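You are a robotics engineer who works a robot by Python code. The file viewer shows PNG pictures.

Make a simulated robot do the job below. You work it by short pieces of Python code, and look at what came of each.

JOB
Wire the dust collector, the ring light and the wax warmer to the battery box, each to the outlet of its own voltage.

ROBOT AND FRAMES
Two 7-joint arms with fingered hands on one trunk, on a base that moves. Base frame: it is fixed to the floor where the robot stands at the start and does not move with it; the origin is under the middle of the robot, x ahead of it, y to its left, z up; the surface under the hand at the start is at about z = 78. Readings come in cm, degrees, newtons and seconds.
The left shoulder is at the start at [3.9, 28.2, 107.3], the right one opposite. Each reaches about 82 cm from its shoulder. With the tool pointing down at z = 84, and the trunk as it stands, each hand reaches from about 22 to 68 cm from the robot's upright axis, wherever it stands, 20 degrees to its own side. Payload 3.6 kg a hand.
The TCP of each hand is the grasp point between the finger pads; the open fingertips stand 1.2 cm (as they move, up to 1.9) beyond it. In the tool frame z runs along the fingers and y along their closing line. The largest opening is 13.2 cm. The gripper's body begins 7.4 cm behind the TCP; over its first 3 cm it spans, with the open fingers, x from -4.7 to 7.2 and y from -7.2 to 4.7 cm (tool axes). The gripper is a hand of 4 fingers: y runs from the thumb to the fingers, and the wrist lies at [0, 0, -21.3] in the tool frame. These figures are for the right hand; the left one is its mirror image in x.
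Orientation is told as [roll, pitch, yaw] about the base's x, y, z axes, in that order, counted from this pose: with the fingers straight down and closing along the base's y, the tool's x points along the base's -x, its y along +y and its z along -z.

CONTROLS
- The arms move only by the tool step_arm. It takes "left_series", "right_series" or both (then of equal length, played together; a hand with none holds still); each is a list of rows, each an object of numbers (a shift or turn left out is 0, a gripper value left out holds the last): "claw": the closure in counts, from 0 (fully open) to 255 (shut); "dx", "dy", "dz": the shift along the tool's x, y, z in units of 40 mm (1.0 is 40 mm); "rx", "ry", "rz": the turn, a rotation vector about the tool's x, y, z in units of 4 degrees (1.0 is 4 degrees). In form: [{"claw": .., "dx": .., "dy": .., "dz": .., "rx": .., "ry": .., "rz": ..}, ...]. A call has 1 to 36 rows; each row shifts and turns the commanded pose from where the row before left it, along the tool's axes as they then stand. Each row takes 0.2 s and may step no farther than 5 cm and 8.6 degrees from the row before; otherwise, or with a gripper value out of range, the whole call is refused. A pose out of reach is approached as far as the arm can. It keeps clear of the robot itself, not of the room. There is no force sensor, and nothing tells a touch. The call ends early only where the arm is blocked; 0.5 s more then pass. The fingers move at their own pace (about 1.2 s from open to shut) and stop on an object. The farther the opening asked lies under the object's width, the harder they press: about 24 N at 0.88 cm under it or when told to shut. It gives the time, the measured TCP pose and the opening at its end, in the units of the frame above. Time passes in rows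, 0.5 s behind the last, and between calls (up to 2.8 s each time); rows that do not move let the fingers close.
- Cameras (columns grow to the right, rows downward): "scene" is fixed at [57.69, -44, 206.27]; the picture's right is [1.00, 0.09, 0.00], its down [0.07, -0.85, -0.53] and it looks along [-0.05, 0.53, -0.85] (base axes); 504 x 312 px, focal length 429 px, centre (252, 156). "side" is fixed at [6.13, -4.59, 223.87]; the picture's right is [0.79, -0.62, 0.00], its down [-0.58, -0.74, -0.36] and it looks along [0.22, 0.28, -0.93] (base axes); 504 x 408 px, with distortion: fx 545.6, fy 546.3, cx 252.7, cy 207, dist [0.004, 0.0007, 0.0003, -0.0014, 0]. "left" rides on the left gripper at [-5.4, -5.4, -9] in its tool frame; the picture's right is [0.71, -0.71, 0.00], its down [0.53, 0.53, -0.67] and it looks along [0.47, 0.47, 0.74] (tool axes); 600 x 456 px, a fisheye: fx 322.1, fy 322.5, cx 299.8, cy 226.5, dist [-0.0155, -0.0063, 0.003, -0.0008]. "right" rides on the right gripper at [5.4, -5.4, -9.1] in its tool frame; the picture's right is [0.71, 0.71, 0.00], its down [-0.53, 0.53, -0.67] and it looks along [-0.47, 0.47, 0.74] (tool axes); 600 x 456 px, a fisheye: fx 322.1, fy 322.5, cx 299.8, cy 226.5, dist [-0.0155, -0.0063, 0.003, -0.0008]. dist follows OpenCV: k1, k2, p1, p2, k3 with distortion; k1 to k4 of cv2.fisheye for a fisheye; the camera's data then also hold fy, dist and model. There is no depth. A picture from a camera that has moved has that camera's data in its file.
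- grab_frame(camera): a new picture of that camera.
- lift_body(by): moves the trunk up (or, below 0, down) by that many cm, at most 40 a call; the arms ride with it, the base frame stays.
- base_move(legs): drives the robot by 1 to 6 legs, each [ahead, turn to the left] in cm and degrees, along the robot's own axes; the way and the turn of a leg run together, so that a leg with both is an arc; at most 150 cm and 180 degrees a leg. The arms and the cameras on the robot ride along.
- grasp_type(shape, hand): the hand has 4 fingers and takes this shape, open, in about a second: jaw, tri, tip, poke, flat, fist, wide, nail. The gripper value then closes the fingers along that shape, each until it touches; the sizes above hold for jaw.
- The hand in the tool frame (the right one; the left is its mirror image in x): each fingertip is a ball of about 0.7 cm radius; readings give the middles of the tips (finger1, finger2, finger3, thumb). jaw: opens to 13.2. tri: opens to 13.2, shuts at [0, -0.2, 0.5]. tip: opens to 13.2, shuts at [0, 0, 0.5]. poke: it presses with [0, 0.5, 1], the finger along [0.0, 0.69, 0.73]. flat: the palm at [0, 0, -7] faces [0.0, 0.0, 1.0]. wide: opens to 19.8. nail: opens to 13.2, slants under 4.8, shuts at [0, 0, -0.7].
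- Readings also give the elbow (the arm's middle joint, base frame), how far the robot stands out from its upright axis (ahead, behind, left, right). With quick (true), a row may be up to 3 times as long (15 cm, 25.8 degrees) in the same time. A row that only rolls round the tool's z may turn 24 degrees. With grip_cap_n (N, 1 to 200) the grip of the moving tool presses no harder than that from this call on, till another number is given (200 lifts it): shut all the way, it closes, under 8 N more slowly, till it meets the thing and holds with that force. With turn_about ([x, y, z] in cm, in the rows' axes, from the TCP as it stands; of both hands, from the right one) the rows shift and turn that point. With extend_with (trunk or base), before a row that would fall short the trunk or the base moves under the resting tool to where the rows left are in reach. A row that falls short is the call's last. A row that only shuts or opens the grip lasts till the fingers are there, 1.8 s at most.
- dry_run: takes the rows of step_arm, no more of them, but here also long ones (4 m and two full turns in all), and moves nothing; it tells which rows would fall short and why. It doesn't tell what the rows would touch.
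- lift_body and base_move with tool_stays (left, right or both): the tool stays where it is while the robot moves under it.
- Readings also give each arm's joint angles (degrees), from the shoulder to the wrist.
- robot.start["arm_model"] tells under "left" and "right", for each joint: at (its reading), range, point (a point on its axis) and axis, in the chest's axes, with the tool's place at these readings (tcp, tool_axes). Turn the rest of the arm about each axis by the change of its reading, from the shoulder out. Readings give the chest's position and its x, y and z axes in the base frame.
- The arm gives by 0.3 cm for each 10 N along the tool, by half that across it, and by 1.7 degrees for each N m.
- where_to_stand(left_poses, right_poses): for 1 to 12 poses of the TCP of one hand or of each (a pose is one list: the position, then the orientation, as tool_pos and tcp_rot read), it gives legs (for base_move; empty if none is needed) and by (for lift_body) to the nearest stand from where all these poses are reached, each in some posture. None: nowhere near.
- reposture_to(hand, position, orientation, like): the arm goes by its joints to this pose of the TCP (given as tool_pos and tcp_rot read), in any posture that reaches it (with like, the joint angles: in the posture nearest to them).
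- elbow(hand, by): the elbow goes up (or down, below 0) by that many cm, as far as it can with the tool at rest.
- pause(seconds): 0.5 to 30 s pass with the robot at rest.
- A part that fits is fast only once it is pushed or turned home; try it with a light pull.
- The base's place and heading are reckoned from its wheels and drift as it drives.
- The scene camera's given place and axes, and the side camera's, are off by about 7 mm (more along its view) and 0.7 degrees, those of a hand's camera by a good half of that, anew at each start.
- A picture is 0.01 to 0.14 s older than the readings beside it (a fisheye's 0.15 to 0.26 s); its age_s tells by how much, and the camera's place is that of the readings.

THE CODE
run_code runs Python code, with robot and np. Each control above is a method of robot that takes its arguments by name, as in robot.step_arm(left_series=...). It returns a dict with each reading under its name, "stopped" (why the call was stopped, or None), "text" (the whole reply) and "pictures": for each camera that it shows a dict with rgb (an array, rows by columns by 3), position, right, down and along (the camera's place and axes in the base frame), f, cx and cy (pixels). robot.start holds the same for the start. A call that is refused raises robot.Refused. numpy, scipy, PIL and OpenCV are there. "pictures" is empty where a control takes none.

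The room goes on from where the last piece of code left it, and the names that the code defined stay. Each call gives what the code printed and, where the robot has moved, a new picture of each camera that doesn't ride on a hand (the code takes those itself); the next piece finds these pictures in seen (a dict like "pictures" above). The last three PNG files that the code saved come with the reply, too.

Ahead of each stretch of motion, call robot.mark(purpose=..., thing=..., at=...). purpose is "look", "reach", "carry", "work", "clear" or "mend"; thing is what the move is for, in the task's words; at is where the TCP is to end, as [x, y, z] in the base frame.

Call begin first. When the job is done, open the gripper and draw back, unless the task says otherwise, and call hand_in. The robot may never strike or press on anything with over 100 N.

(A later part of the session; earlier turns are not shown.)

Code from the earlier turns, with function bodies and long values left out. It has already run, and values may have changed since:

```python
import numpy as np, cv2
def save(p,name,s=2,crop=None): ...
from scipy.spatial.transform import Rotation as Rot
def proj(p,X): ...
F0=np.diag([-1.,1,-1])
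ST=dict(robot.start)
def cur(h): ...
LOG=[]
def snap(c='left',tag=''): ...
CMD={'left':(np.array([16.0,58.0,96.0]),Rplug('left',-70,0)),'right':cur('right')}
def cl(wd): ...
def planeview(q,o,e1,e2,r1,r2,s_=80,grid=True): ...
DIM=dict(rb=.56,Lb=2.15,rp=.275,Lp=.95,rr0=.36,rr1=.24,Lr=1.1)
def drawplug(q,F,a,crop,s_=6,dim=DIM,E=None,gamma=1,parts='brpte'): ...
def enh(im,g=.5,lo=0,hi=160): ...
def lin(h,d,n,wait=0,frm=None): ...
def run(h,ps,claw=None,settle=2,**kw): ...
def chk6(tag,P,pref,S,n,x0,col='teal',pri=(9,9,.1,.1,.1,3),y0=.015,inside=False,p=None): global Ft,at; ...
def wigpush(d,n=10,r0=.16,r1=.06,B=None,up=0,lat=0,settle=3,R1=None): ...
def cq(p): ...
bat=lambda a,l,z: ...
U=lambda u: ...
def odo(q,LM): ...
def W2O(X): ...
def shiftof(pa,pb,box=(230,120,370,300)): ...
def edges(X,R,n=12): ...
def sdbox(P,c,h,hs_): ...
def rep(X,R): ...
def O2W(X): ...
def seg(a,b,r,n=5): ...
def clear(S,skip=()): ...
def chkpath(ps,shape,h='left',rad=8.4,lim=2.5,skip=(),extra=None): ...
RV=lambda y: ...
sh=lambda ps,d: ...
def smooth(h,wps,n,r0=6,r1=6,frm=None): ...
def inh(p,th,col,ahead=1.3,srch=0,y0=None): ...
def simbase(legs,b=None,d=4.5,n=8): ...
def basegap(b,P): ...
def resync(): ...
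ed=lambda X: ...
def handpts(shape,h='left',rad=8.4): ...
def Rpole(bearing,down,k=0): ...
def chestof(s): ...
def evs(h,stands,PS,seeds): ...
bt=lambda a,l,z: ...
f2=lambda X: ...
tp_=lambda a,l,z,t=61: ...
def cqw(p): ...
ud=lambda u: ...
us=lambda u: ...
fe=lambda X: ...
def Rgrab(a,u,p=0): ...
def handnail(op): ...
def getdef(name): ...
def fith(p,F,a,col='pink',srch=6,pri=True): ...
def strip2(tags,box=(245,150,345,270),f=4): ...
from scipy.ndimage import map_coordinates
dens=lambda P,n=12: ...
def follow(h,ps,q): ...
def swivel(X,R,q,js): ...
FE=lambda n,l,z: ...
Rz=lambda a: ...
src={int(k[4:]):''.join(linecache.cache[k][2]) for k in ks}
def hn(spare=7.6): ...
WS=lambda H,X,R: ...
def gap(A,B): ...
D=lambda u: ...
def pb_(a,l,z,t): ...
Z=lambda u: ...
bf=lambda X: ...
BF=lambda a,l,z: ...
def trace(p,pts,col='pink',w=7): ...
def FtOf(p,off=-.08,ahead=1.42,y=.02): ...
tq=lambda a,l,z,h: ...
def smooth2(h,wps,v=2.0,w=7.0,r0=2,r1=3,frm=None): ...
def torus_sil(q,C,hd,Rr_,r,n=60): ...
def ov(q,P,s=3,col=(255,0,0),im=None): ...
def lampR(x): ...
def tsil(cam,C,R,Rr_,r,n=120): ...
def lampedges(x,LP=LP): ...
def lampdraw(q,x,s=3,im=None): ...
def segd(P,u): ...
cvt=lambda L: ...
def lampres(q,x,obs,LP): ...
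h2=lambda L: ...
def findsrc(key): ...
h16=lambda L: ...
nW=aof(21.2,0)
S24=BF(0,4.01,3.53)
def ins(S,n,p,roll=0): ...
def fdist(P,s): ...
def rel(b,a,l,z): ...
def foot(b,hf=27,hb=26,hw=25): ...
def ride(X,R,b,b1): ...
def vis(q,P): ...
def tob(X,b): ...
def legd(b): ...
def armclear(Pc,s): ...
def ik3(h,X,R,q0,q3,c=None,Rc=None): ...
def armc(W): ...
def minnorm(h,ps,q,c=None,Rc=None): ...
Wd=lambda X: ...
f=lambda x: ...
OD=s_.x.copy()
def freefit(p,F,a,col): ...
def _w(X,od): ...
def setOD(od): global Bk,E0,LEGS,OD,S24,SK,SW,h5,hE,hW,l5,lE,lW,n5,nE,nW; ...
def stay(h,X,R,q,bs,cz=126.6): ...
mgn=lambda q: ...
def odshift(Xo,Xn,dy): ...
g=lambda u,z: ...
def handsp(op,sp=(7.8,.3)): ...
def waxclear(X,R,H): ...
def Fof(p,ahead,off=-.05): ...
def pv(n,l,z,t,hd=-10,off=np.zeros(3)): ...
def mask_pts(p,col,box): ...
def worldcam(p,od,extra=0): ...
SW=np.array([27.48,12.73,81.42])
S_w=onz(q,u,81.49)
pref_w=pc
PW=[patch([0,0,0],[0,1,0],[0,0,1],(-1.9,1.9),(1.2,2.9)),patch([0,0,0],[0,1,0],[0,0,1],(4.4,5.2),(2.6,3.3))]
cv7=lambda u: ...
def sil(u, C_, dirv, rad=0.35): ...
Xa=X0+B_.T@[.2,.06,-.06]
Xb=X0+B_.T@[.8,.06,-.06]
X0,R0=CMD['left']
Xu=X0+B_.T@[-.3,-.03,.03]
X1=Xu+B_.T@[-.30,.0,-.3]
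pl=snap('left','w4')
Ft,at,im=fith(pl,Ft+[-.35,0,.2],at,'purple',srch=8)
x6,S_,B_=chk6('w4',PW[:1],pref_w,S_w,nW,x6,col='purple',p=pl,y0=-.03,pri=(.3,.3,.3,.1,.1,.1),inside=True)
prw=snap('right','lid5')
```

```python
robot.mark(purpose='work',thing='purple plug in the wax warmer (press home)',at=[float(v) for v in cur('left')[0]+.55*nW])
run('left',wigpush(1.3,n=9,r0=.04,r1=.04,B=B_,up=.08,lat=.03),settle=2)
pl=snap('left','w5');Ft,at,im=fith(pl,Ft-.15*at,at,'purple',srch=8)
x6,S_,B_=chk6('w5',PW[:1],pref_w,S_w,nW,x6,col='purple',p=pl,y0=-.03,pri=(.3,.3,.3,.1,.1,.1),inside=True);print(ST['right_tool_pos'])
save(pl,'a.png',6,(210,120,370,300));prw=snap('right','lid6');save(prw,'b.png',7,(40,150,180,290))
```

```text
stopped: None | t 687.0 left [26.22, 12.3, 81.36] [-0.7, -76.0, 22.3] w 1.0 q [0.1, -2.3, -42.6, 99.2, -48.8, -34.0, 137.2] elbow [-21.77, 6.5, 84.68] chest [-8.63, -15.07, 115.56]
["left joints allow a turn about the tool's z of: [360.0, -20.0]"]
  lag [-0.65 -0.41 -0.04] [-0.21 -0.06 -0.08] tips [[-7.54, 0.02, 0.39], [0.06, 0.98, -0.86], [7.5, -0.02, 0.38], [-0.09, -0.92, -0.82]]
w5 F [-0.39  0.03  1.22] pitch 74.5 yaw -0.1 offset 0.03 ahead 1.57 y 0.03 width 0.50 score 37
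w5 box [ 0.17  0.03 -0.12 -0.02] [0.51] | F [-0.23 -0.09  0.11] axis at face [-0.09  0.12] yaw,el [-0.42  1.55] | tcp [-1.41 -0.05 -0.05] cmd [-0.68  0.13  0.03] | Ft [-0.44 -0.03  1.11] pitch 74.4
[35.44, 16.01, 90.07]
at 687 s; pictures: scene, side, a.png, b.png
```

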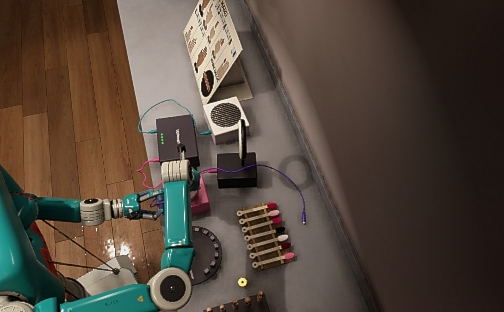

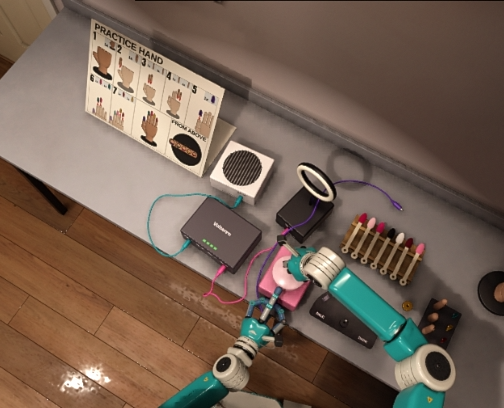

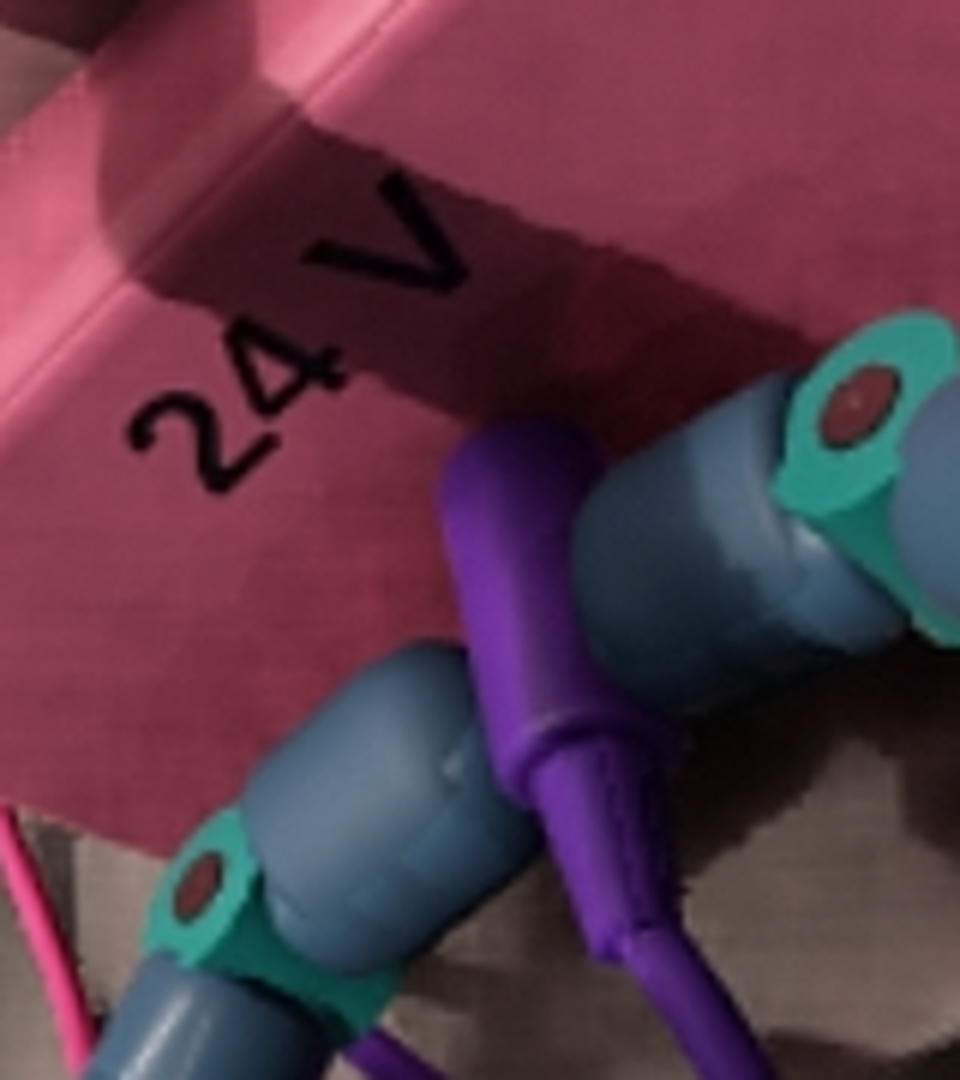

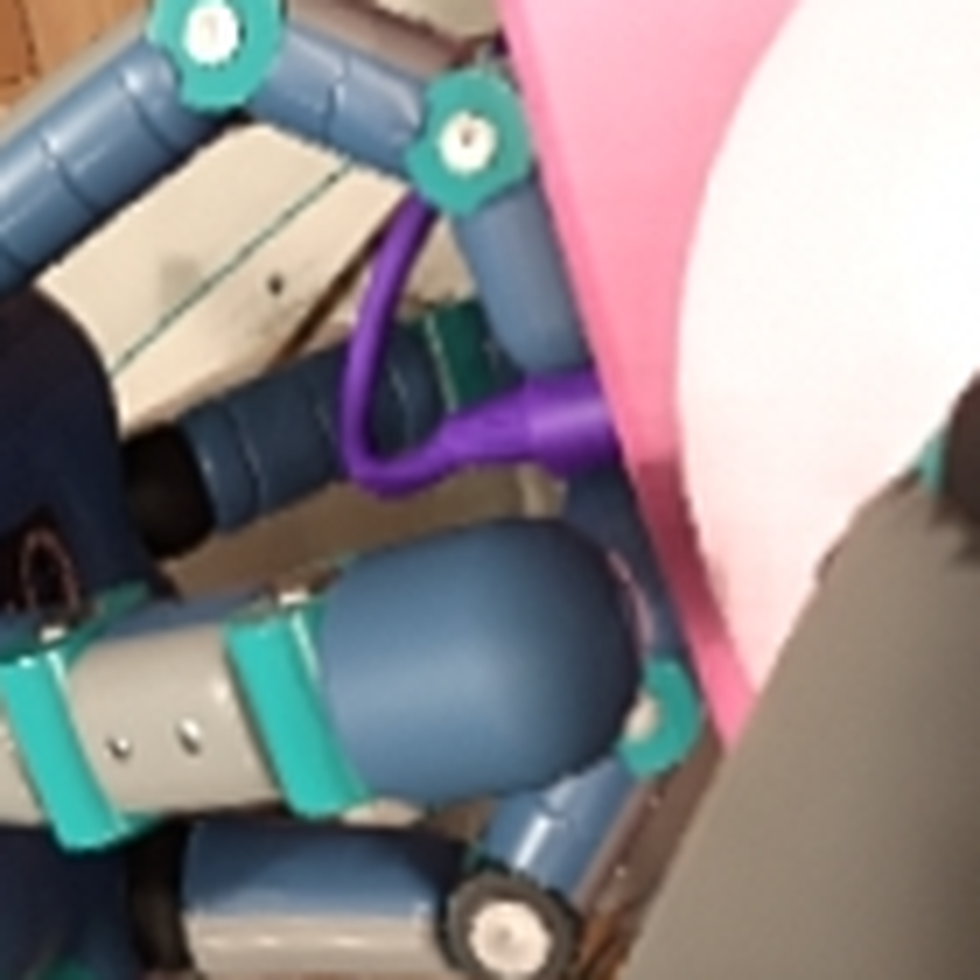

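```python
import inspect
for n in ['lin','wigpush','grip','cl','run','smooth2','go2','relmove','FtOf','Fof','chk6','fith','plugworld','pv','Rplug','Rlean','steady_pose','snap','show','upd','resync','odshift','setOD','stay','minnorm','armc']:
    try:
        print(getdef(n))
    except Exception as e:
        print(n,'ERR',e)
print(ST.keys())
```

```text
(90, 'def lin(h,d,n,wait=0,frm=None):\n    p0,R0=frm or CMD[h];return [(p0,R0)]*wait+[(p0+np.array(d)*(i+1)/n,R0) for i in range(n)]')
(129, "def wigpush(d,n=10,r0=.16,r1=.06,B=None,up=0,lat=0,settle=3,R1=None):\n    X0,R0=CMD['left'];ps=[]\n    for i in range(n):\n        f=(i+1)/n;r=r0+(r1-r0)*f;a=np.radians(70*i);r*=(i<n-1)\n        R=R0 if R1 is None else Slerp([0,1],Rot.from_matrix([R0,R1]))(f).as_matrix()\n        ps.append((X0+B.T@[d*f,lat*f+r*np.cos(a),up*f+r*np.sin(a)],R))\n    return ps")
(18, "def grip(h,claw,n=1,**kw):\n    r=robot.step_arm(**{h+'_series':[{'claw':float(claw)}]*n},**kw);CLAW[h]=claw;show(r,h);print(ST[h+'_fingertips']);return r")
(18, 'def cl(wd): return float(np.clip(255*(1-wd/13.2),0,255))')
(108, "def run(h,ps,claw=None,settle=2,**kw):\n    rows=rows_from(CMD[h][0],CMD[h][1],[(np.array(a,float),b) for a,b in ps])\n    if claw is not None:\n        for r,c in zip(rows,claw): r['claw']=float(c)\n        CLAW[h]=float(claw[min(len(claw),len(rows))-1])\n    rows+=[{'dx':0.0}]*settle\n    r=robot.step_arm(**{h+'_series':rows},**kw);upd(r);CMD[h]=(np.array(ps[-1][0],float),ps[-1][1]);show(r,h)\n    m=cur(h);print('  lag',m[0]-CMD[h][0],Rot.from_matrix(m[1]@CMD[h][1].T).as_rotvec(degrees=True),'tips',ST[h+'_fingertips']);return r")
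None
(90, "def go2(L,Rr,n=None,clawL=None,clawR=None,settle=2,test=False,**kw):\n    # L, Rr: lists of (pos,R) one per row (or None to hold the command)\n    n=max(len(L or []),len(Rr or []));ser={}\n    for h,ps,cw in (('left',L,clawL),('right',Rr,clawR)):\n        ps=list(ps or []);last=ps[-1] if ps else CMD[h];ps=ps+[last]*(n+settle-len(ps))\n        rows=rows_from(CMD[h][0],CMD[h][1],[(np.array(a,float),b) for a,b in ps])\n        if cw is not None:\n            cw_=np.interp(np.arange(len(rows))+1,[0,n],[CLAW[h],cw]) if np.isscalar(cw) else list(cw)+[cw[-1]]*(len(rows)-len(cw))\n            for r,c in zip(rows,cw_): r['claw']=float(c)\n        ser[h+'_series']=rows\n        if not test:\n            CMD[h]=(np.array(last[0],float),last[1])\n            if cw is not None: CLAW[h]=float(cw_[-1])\n    if test: print(robot.dry_run(**ser)['text']);return\n    r=robot.step_arm(**ser,**kw);upd(r)\n    for h in('left','right'):\n        show(r,h);m=cur(h);print('  lag',m[0]-CMD[h][0],Rot.from_matrix(m[1]@CMD[h][1].T).as_rotvec(degrees=True),'tips',ST[h+'_fingertips'])\n    return r")
(52, "def relmove(h,p,Ft,at,Fw,aw,rot=True,roll=0):\n    # command that brings the plug (seen in picture p) to Fw, aw; static arm error carried over\n    tp,tR=p['pose'];Xc,Rc_=CMD[h]\n    X,R=toolfor(Ft,at,Fw,aw,roll)\n    if not rot: R=tR;X=np.array(Fw)-R@Ft\n    return X+(Xc-tp),R@tR.T@Rc_")
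None
None
(125, "def chk6(tag,P,pref,S,n,x0,col='teal',pri=(9,9,.1,.1,.1,3),y0=.015,inside=False,p=None):\n    global Ft,at\n    p=p or snap('left',tag);x6,es,S_,B_=track6(pref,S,n,p,P,x0,pri=pri);tp,tR=p['pose'];qt=tcam(p)\n    F_,a_,E,_=fitplug(qt,Ft,at,col,lambda F,a:[((F-1.6*a)[1]-y0)/.02,np.degrees(a[1])/.4]*3,wp=0 if inside else .3)\n    F=B_@(tp+tR@F_-S_);a=B_@tR@a_;m=F-a*F[0]/a[0]\n    print(tag,'box',x6[[0,1,2,5]],es,'| F',F,'axis at face',m[1:],'yaw,el',np.degrees(a[1:]),'| tcp',B_@(tp-S_),'cmd',B_@(CMD['left'][0]-S_),'| Ft',F_,'pitch %.1f'%np.degrees(np.arctan2(a_[2],-a_[0])))\n    Ft,at=F_,a_;return x6,S_,B_")
(231, "def fith(p,F,a,col='pink',srch=6,pri=True):\n    q=tcam(p);cq(p);yc=(p['tips'][1,1]+p['tips'][3,1])/2\n    pr=(lambda F,a:[((F-1.4*a)[1]-yc)/.06,np.degrees(a[1])/1.5]*2) if pri else None\n    F,a,E,_=fitplug(q,np.array(F,float),np.array(a,float),col,pr,srch=srch);th=np.arctan2(a[2],-a[0]);c=F-[0,0,-.3]\n    print(p['tag'],'F',F,'pitch %.1f yaw %.1f offset %.2f ahead %.2f y %.2f width %.2f score %.0f'%(np.degrees(th),np.degrees(a[1]),c@[np.sin(th),0,np.cos(th)],c@a,(F-1.4*a)[1],p['tips'][1,1]-p['tips'][3,1]-1.4,E[2].sum()))\n    return F,a,drawplug(q,F,a,(235,150,365,290),5,DIM,E,gamma=.6)")
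(111, "def plugworld(p,F,a,col,z=ZT+.6,sz=.03):\n    q=viewcam(p,DC['left'])\n    F,a,E,_=fitplug(q,np.array(F,float),np.array(a,float),col,lambda F,a:[(F[2]-z)/sz,np.degrees(a[2])/1.5])\n    print(p['tag'],'F',F,'heading %.1f el %.1f'%(np.degrees(np.arctan2(a[1],a[0])),np.degrees(np.arcsin(a[2]))))\n    u=proj(q,F-a)[0].astype(int);return F,a,drawplug(q,F,a,(max(u[0]-60,0),max(u[1]-60,0),u[0]+60,u[1]+60),5,DIM,E,gamma=.8)")
None
(8, "def Rplug(hand,psi,th,roll=0):\n    R=Rot.from_euler('z',psi,degrees=True)*Rot.from_euler('x',roll,degrees=True)*Rot.from_euler('y',-th,degrees=True)\n    if hand=='right': R=R*Rot.from_euler('z',180,degrees=True)\n    return R.as_matrix()@F0")
(83, 'def Rlean(bearing,tilt,yaw):\n    ax=aof(bearing-90,0)\n    return Rot.from_rotvec(ax*np.radians(tilt)).as_matrix()@Rtool([0,0,yaw])')
(84, 'def steady_pose(P,bearing,tilt,k,rad=4.7,press=0):\n    # P: point between the two lower fingertips on the top; k: which diagonal (0: camera toward the robot)\n    R=Rlean(bearing,tilt,bearing-135+90*k)\n    tips=np.array([[rad,0,.5],[0,rad,.5],[-rad,0,.5],[0,-rad,.5]])@R.T\n    lo=tips[np.argsort(tips[:,2])[:2]].mean(0)\n    return np.array(P)+[0,0,.75-press]-lo,R')
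(10, "def snap(c='left',tag=''):\n    r=upd(robot.grab_frame(camera=c));p=r['pictures'][c]\n    if c in('left','right'):\n        p['tp'],p['tR']=cur(c);p['tips']=np.array(ST[c+'_fingertips']);p['hand']=c\n    p['tag']=tag;p['cam']=c;p['base']=ST['robot x, y, heading'];p['i']=len(LOG);LOG.append(p);return p")
(10, "def show(r,h='left'):\n    upd(r);print('stopped:',r['stopped'],'| t',r['clock'],h,r[h+'_tool_pos'],r[h+'_tcp_rot'],'w',r[h+'_grip_width'],'q',r[h+'_joint angles'],'elbow',r[h+'_elbow'],'chest',r['chest position'])\n    extra=[l for l in r['text'].split('\\n') if not any(l.startswith(k) for k in ['clock','left_','right_','trunk','robot x','stands','chest'])]\n    if extra: print(extra)")
(9, "def upd(r):\n    for k,v in r.items():\n        if k not in('pictures',): ST[k]=v\n    return r")
(189, "def resync():\n    for h in('left','right'): CMD[h]=(cmdpos(h),cur(h)[1])")
None
None
None
None
None
dict_keys(['stopped', 'text', 'clock', 'left_tool_pos', 'left_tcp_rot', 'left_grip_width', 'left_shape', 'left_fingertips', 'left_joint angles', 'left_elbow', 'right_tool_pos', 'right_tcp_rot', 'right_grip_width', 'right_shape', 'right_fingertips', 'right_joint angles', 'right_elbow', 'trunk travel left (down, up)', 'robot x, y, heading', 'stands out', 'chest position', 'chest axes', 'pictures', 'arm_model', 'taken', "left joints allow a turn about the tool's z of", "right joints allow a turn about the tool's z of", 'stopped in row 5 (right hand)'])
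at 687 s; pictures: none, as the robot has not moved
```

```python
robot.mark(purpose='work',thing='purple plug in the wax warmer',at=[25.9,12.25,81.35])
run('left',lin('left',B_.T@[-1.0,-.12,-.06],4),settle=2)
pl=snap('left','w6')
x6,S_,B_=chk6('w6',PW[:1],pref_w,S_w,nW,x6,col='purple',p=pl,y0=-.03,pri=(.3,.3,.3,.1,.1,.1),inside=True)
pr=snap('right','w6r')
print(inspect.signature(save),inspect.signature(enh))
from PIL import Image
a=Image.fromarray(pr['rgb']).crop((40,150,180,290)).resize((700,700),Image.BICUBIC)
b=Image.fromarray(pl['rgb']).crop((230,140,370,280)).resize((700,700),Image.BICUBIC)
im=Image.new('RGB',(1400,700));im.paste(a,(0,0));im.paste(b,(700,0));im.save('w6.png')
```

```text
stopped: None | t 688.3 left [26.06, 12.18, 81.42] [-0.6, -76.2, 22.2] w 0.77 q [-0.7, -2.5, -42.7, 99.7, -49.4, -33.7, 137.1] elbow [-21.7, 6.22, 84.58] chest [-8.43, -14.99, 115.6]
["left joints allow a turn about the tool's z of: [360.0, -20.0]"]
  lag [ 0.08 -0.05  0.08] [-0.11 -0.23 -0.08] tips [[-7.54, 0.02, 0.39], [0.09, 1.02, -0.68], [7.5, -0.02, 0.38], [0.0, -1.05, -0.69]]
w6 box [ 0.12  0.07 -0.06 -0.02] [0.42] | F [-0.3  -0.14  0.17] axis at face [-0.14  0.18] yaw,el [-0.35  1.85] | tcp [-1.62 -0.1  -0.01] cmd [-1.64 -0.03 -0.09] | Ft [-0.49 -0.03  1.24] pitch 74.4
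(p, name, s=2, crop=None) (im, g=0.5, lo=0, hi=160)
at 688 s; pictures: scene, side, w6.png
```

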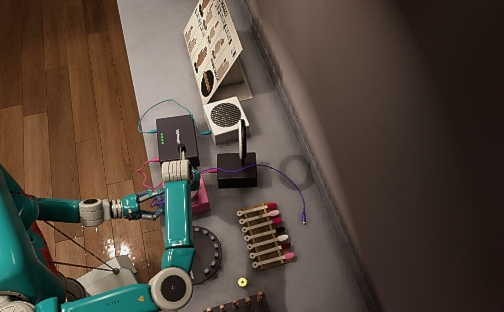

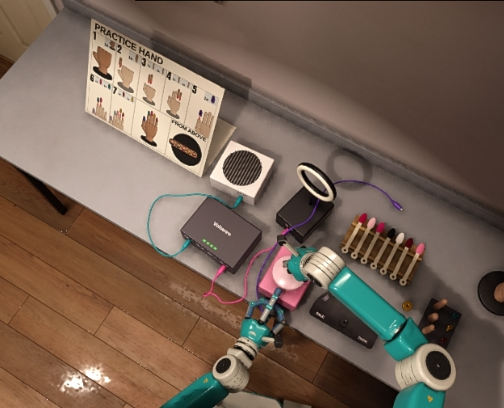

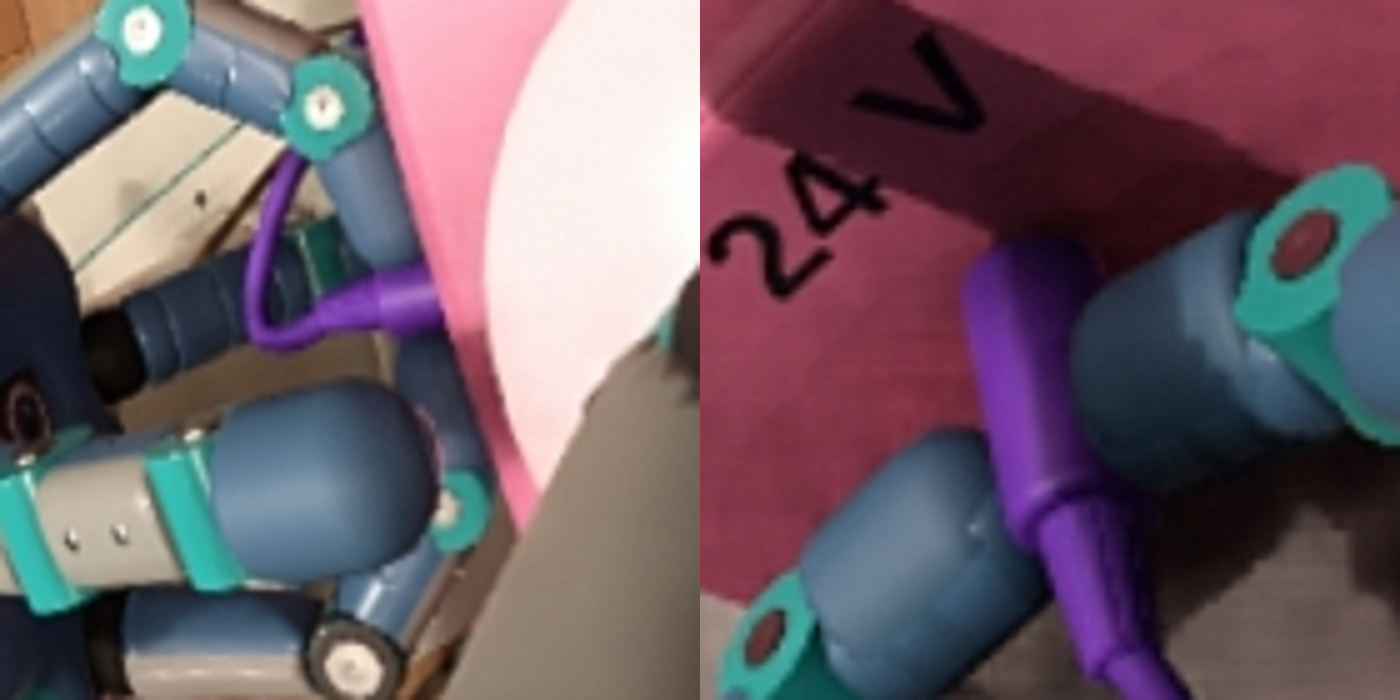

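```python
q=cq(pr)
print(type(q), q.keys() if hasattr(q,'keys') else '')
print('right cam rel socket',B_@(pr['position']-S_), 'left cam', B_@(pl['position']-S_))
print([ (p['i'],p['tag']) for p in LOG[-40:]])
print(DIM)
for n in ['fitplug','track6','viewcam','tcam','drawplug']:
    print(getdef(n))
```

```text
<class 'dict'> dict_keys(['position', 'right', 'down', 'along', 'f', 'cx', 'cy', 'fy', 'dist', 'model', 'age_s', 'rgb'])
right cam rel socket [ 8.2   3.59 19.97] left cam [-9.19 -5.43  7.41]
[(301, ''), (302, 'turnedA'), (303, 'U hover'), (304, 'U1'), (305, 'U closed'), (306, 'U slid'), (307, 'U reseat'), (308, 'U up'), (309, ''), (310, 'U st1'), (311, ''), (312, ''), (313, 'U c2'), (314, ''), (315, ''), (316, 'U st2'), (317, ''), (318, ''), (319, 'U edge'), (320, ''), (321, ''), (322, 'U low'), (323, ''), (324, 'U piv1'), (325, 'U piv2'), (326, 'W pre'), (327, 'lid'), (328, 'W pre2'), (329, 'w1'), (330, 'lid2'), (331, 'w2'), (332, 'lid3'), (333, 'w3'), (334, 'lid4'), (335, 'w4'), (336, 'lid5'), (337, 'w5'), (338, 'lid6'), (339, 'w6'), (340, 'w6r')]
{'rb': 0.6, 'Lb': 2.3, 'rp': 0.25, 'Lp': 0.96, 'rr0': 0.43, 'rr1': 0.26, 'Lr': 1.25}
(61, "def fitplug(q,F,a,col,prior=None,Ws=(5,4,3,2,1.5,1.5),srch=16,wp=.3):\n    a,e1,e2=basis(a);a0=a;M=hueok(q,HUE[col]);C=q['position'];img=np.sqrt(q['rgb'].astype(float))*16\n    def geo(F,a,parts,front=None):\n        P,Q,Lb=plugcontour(C,F,a,DIM,parts,front);uv=proj(q,P);t=proj(q,Q)-uv;t/=np.linalg.norm(t,axis=1)[:,None];n=np.stack([-t[:,1],t[:,0]],1)\n        s_=(P-F)@a;ax=proj(q,F+(np.minimum(s_,DIM['Lp']-.3)-(Lb=='r')*.8)[:,None]*a);n*=np.sign(((ax-uv)*n).sum(1))[:,None]\n        return P,Lb,uv,n\n    mc=lambda u:map_coordinates(M,[u[...,1],u[...,0]],order=1)\n    if srch:\n        P,Lb,uv,n=geo(F,a,'bre',False);g=np.stack(np.meshgrid(*[np.arange(-srch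,srch+1.)]*2),-1).reshape(-1,1,2)\n        sc=((mc(uv+g+3*n)-mc(uv+g-3*n))*np.where(Lb=='r',2,1)).sum(1)-.002*(g[:,0]**2).sum(1);d=g[sc.argmax(),0]\n        F=C+ray(q,proj(q,F)[0]+d)*np.linalg.norm(F-C)\n    x=np.r_[F,0,0];un=lambda x:(x[:3],(a0+x[3]*e1+x[4]*e2)/np.linalg.norm(a0+x[3]*e1+x[4]*e2))\n    for it,W in enumerate(Ws):\n        F,a=un(x);parts='bre' if W>2 else 'brpte';front=(C-F)@a>0\n        P,Lb,uv,n=geo(F,a,parts,front);o,g=edgesearch(img,uv,n,W);e=uv+o[:,None]*n\n        w=np.clip(g/20,0,1)*np.where(np.isin(Lb,['p+','p-','t']),wp,mc(e+2.5*n)*np.where((Lb=='r')&front,1,1-.9*mc(e-2.5*n)));E=[e,n,w];x_=x.copy()\n        def f(x):\n            F,a=un(x);P2,_,_=plugcontour(C,F,a,DIM,parts,front)\n            return np.r_[((proj(q,P2)-e)*n).sum(1)*w,prior(F,a) if prior else [],(x-x_)*np.array([1,1,1,2,2])*(1.5 if W>2 else .5)]\n        s=least_squares(f,x,loss='soft_l1',f_scale=.4);x=s.x\n    F,a=un(x);return F,a,E,np.zeros(5)")
(122, "def track6(pref,S,n,p,P,x0=np.zeros(6),sg_=(2.5,1.3,.7),pri=(9,9,.1,.5,.5,3),dbg=None):\n    l=np.cross([0,0,1],n);B=np.array([n,l,[0,0,1]]);qr=viewcam(pref,DC['left']);q=viewcam(p,DC['left'])\n    def samp(img,q_,X): u=proj(q_,X);return map_coordinates(img,[u[:,1],u[:,0]],order=1,mode='nearest')\n    nz=lambda v:(v-v.mean())/v.std();x=np.array(x0,float)\n    W=lambda X,x:S+(Rot.from_rotvec(x[3:],degrees=True).apply(X)+x[:3])@B\n    for sg in sg_:\n        I0,I1=gray(pref,sg),gray(p,sg);T=[nz(samp(I0,qr,S+X@B)) for X in P]\n        f=lambda x:np.concatenate([(nz(samp(I1,q,W(X,x)))-t)*8/np.sqrt(len(t)) for X,t in zip(P,T)]+[x/np.array(pri)*.3])\n        s_=least_squares(f,x,x_scale=[.1,.1,.1,1,1,1],jac='3-point');x=s_.x\n    es=[np.std(nz(samp(I1,q,W(X,x)))-t) for X,t in zip(P,T)]\n    if dbg:\n        im=cv2.resize(p['rgb'],None,fx=2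,fy=2)\n        for X in P:\n            for u in proj(q,W(X[::37],x)): cv2.circle(im,(int(u[0]*2+.5),int(u[1]*2+.5)),1,(255,0,0),-1)\n        Image.fromarray(im).save(dbg)\n    Rb_=B.T@Rot.from_rotvec(x[3:],degrees=True).as_matrix()\n    return x,np.round(es,2),S+x[:3]@B,Rb_.T")
(40, "def viewcam(l,D,dp=np.zeros(6)):\n    tp,tR=l['pose'] if 'pose' in l else l.setdefault('pose',toolpose(l))\n    tR=Rot.from_rotvec(np.radians(dp[3:])).as_matrix()@tR;tp=tp+dp[:3]\n    t=adj(TC[l['hand']],D);q=dict(t);q['position']=tp+tR@t['position'];q['right'],q['down'],q['along']=camR(t)@tR.T;q['rgb']=l['rgb'];return q")
(32, "def tcam(p):\n    q=adj(toolcam(p['hand']),DC[p['hand']]);q['rgb']=p['rgb'];return q")
(31, "def drawplug(q,F,a,crop,s_=6,dim=DIM,E=None,gamma=1,parts='brpte'):\n    im=q['rgb'][crop[1]:crop[3],crop[0]:crop[2]];im=(255*(im/255.)**gamma).astype(np.uint8);im=cv2.resize(im,None,fx=s_,fy=s_,interpolation=cv2.INTER_CUBIC)\n    P,_,_=plugcontour(q['position'],F,a,dim,parts)\n    for uv in proj(q,P): cv2.circle(im,tuple(int(round(x)) for x in (uv+.5-crop[:2])*s_),2,(255,255,0),-1)\n    if E is not None:\n        for uv,w in zip(E[0],E[2]):\n            if w>.3: cv2.circle(im,tuple(int(round(x)) for x in (uv+.5-crop[:2])*s_),1,(255,0,0),-1)\n    return im")
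at 688 s; pictures: none, as the robot has not moved
```

```python
q=cq(pr)
# top edge of the wax box in this picture
img=np.sqrt(pr['rgb'].astype(float))*16
ls=np.r_[np.linspace(-.5,.5,5),np.linspace(1,5,9),np.linspace(-3,-1,5)]
res=[]
for l in ls:
    ns=np.linspace(-.8,.8,81);X=S_+np.c_[ns,ns*0+l,ns*0+84.73-S_[2]]@B_
    u=proj(q,X);v=np.stack([map_coordinates(img[...,c],[u[:,1],u[:,0]],order=1) for c in range(3)],1)
    g=np.gradient(v[:,0]);k=g.argmax();res.append((l,ns[k],g[k]))
print(np.round(res,2))
pv_=planeview(q,S_+[0,0,.6],B_[0],B_[1],(-5,0),(-2,2),s_=160)
print(type(pv_))
Image.fromarray(pv_).save('pv.png') if isinstance(pv_,np.ndarray) else pv_.save('pv.png')
ims=[drawplug(q,S_-g_*B_[0],B_[0],(90,185,150,235),12,DIM,None,gamma=.8) for g_ in (0,.3)]
Image.fromarray(np.hstack(ims)).save('ov.png')
```

```text
[[-0.5  -0.64 13.47]
 [-0.25 -0.62 16.15]
 [ 0.   -0.66 20.15]
 [ 0.25 -0.62 12.61]
 [ 0.5  -0.6   7.64]
 [ 1.   -0.64 18.28]
 [ 1.5  -0.62 13.07]
 [ 2.   -0.62 14.15]
 [ 2.5  -0.62 16.94]
 [ 3.   -0.6  23.48]
 [ 3.5  -0.6  21.55]
 [ 4.   -0.58  6.18]
 [ 4.5  -0.58  5.03]
 [ 5.   -0.52  3.71]
 [-3.    0.06  0.12]
 [-2.5  -0.64 11.53]
 [-2.   -0.64 15.9 ]
 [-1.5  -0.24 12.11]
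 [-1.   -0.2  15.2 ]]
<class 'numpy.ndarray'>
at 688 s; pictures: pv.png, ov.png
```

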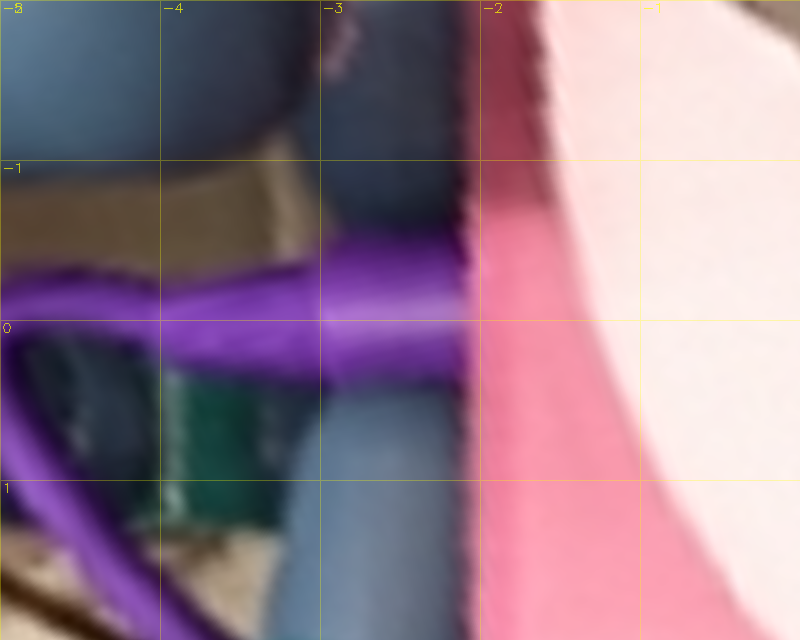

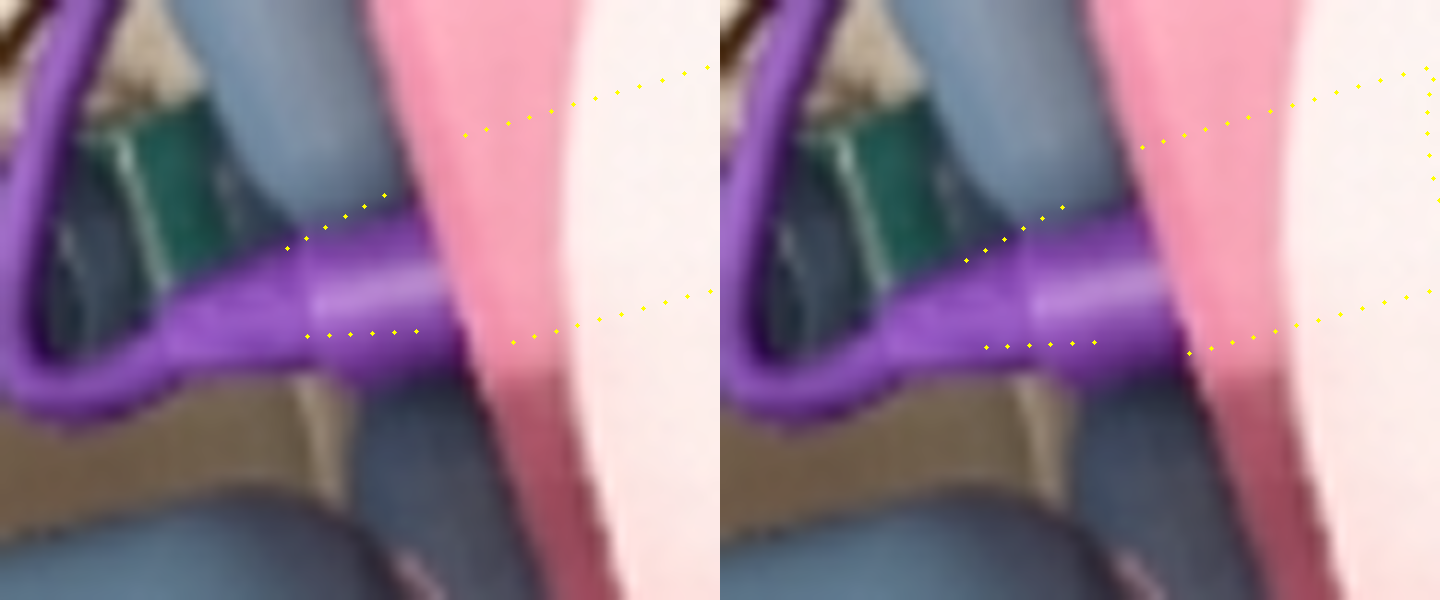

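```python
ims=[]
for i in (332,334,336,338,340):
    q=cq(LOG[i]);v=planeview(q,S_+[0,0,.6],B_[0],B_[1],(-5.5,-1),(-1,1),s_=160)
    ims.append(v);print(LOG[i]['tag'],v.shape)
Image.fromarray(np.vstack(ims)).save('pv.png')
```

```text
lid3 (320, 720, 3)
lid4 (320, 720, 3)
lid5 (320, 720, 3)
lid6 (320, 720, 3)
w6r (320, 720, 3)
at 688 s; pictures: pv.png
```

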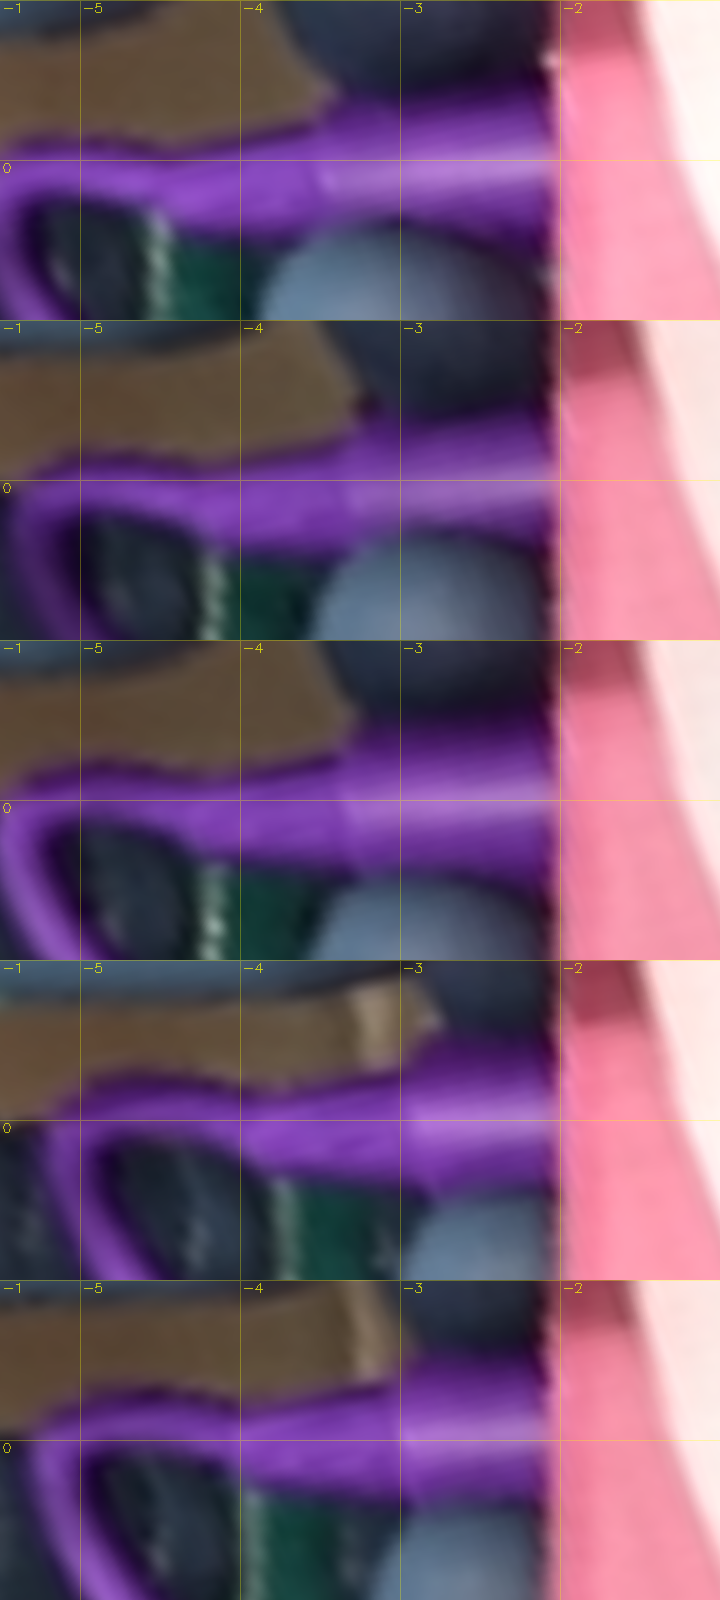

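```python
robot.mark(purpose='work',thing='purple plug in the wax warmer',at=[25.8,12.15,81.35])
run('left',lin('left',B_.T@[-.25,0,0],2),settle=2)
pl=snap('left','w7')
x6,S_,B_=chk6('w7',PW[:1],pref_w,S_w,nW,x6,col='purple',p=pl,y0=-.03,pri=(.3,.3,.3,.1,.1,.1),inside=True)
pr=snap('right','w7r')
ims=[]
for i in (338,340,pr['i']):
    q=cq(LOG[i]);v=planeview(q,S_+[0,0,.6],B_[0],B_[1],(-5.5,-1),(-1,1),s_=160)
    ims.append(v)
Image.fromarray(np.vstack(ims)).save('pv.png')
```

```text
stopped: None | t 689.2 left [26.09, 12.28, 81.47] [-0.5, -76.3, 22.1] w 0.64 q [-0.3, -1.9, -43.3, 100.0, -49.5, -34.4, 137.9] elbow [-22.03, 6.69, 84.36] chest [-8.54, -14.98, 115.54]
["left joints allow a turn about the tool's z of: [360.0, -20.0]"]
  lag [0.34 0.14 0.13] [-0.05 -0.32 -0.09] tips [[-7.54, 0.02, 0.39], [0.09, 1.02, -0.68], [7.5, -0.02, 0.38], [0.0, -1.05, -0.69]]
w7 box [ 0.24  0.08 -0.05 -0.02] [0.43] | F [-0.3  -0.13  0.17] axis at face [-0.13  0.18] yaw,el [-0.37  1.46] | tcp [-1.7  -0.09  0.  ] cmd [-2.   -0.04 -0.1 ] | Ft [-0.5  -0.03  1.32] pitch 74.8
at 689 s; pictures: scene, side, pv.png
```

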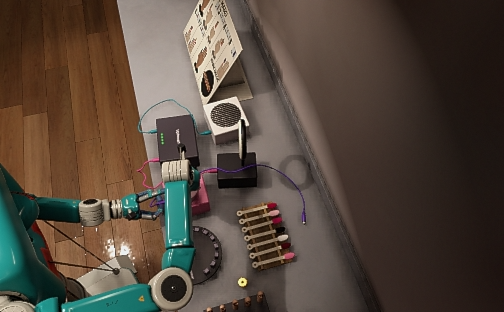

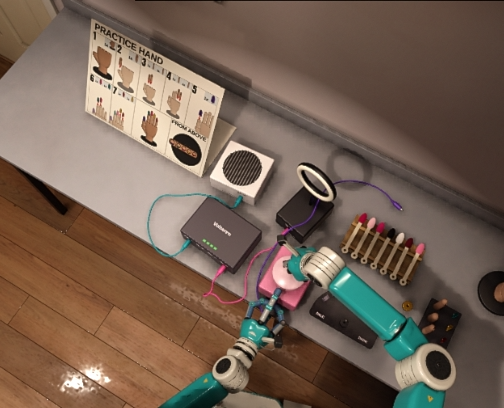

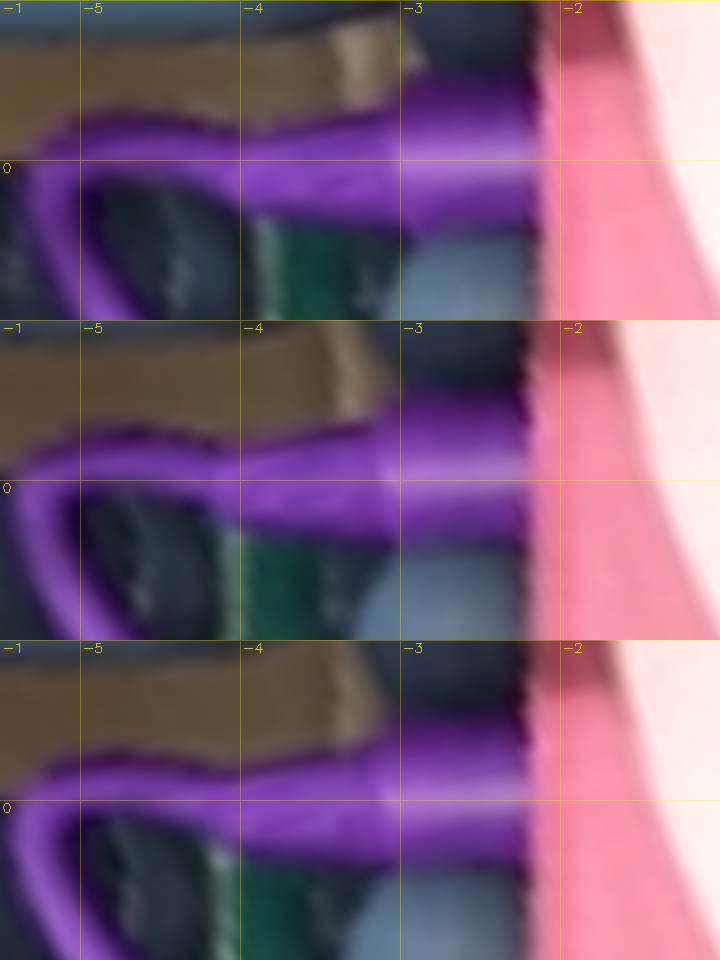

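```python
print(type(src),len(src),sorted(src)[-3:])
import sys,linecache
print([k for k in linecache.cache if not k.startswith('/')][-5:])
for i in (303,304,305,308,310,313,316,319,322,324,325,326):
    p=LOG[i];print(i,p['tag'],p['base'],p.get('tp'),np.round(Rot.from_matrix(p['tR']@F0.T).as_euler('xyz',degrees=True),1) if 'tR' in p else '')
print('B edge',fe(np.array([71,13,78.4])),'hE',hE,'OD',OD)
print('S24',S24,fe(S24),'SW',fe(SW))
```

```text
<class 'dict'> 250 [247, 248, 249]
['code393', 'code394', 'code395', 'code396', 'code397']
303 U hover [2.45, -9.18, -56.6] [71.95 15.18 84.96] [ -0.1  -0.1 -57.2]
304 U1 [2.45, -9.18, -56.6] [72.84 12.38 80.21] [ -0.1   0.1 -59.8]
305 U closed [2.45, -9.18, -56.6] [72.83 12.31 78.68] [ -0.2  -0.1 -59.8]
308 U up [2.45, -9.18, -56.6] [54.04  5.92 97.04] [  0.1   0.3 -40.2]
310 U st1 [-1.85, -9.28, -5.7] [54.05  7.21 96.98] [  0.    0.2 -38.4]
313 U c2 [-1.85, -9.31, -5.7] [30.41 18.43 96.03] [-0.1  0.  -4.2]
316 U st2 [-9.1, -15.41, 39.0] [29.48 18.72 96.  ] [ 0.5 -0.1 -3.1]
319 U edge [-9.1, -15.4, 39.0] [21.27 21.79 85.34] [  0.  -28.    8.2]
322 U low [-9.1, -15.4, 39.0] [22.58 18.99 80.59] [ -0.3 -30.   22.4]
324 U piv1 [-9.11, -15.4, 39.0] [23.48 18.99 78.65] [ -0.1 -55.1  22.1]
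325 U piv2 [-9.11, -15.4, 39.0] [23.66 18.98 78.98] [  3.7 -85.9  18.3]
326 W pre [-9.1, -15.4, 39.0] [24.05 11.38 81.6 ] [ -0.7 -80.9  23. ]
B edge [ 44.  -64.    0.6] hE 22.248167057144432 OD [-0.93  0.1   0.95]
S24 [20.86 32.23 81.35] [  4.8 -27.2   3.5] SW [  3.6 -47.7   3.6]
at 689 s; pictures: none, as the robot has not moved
```

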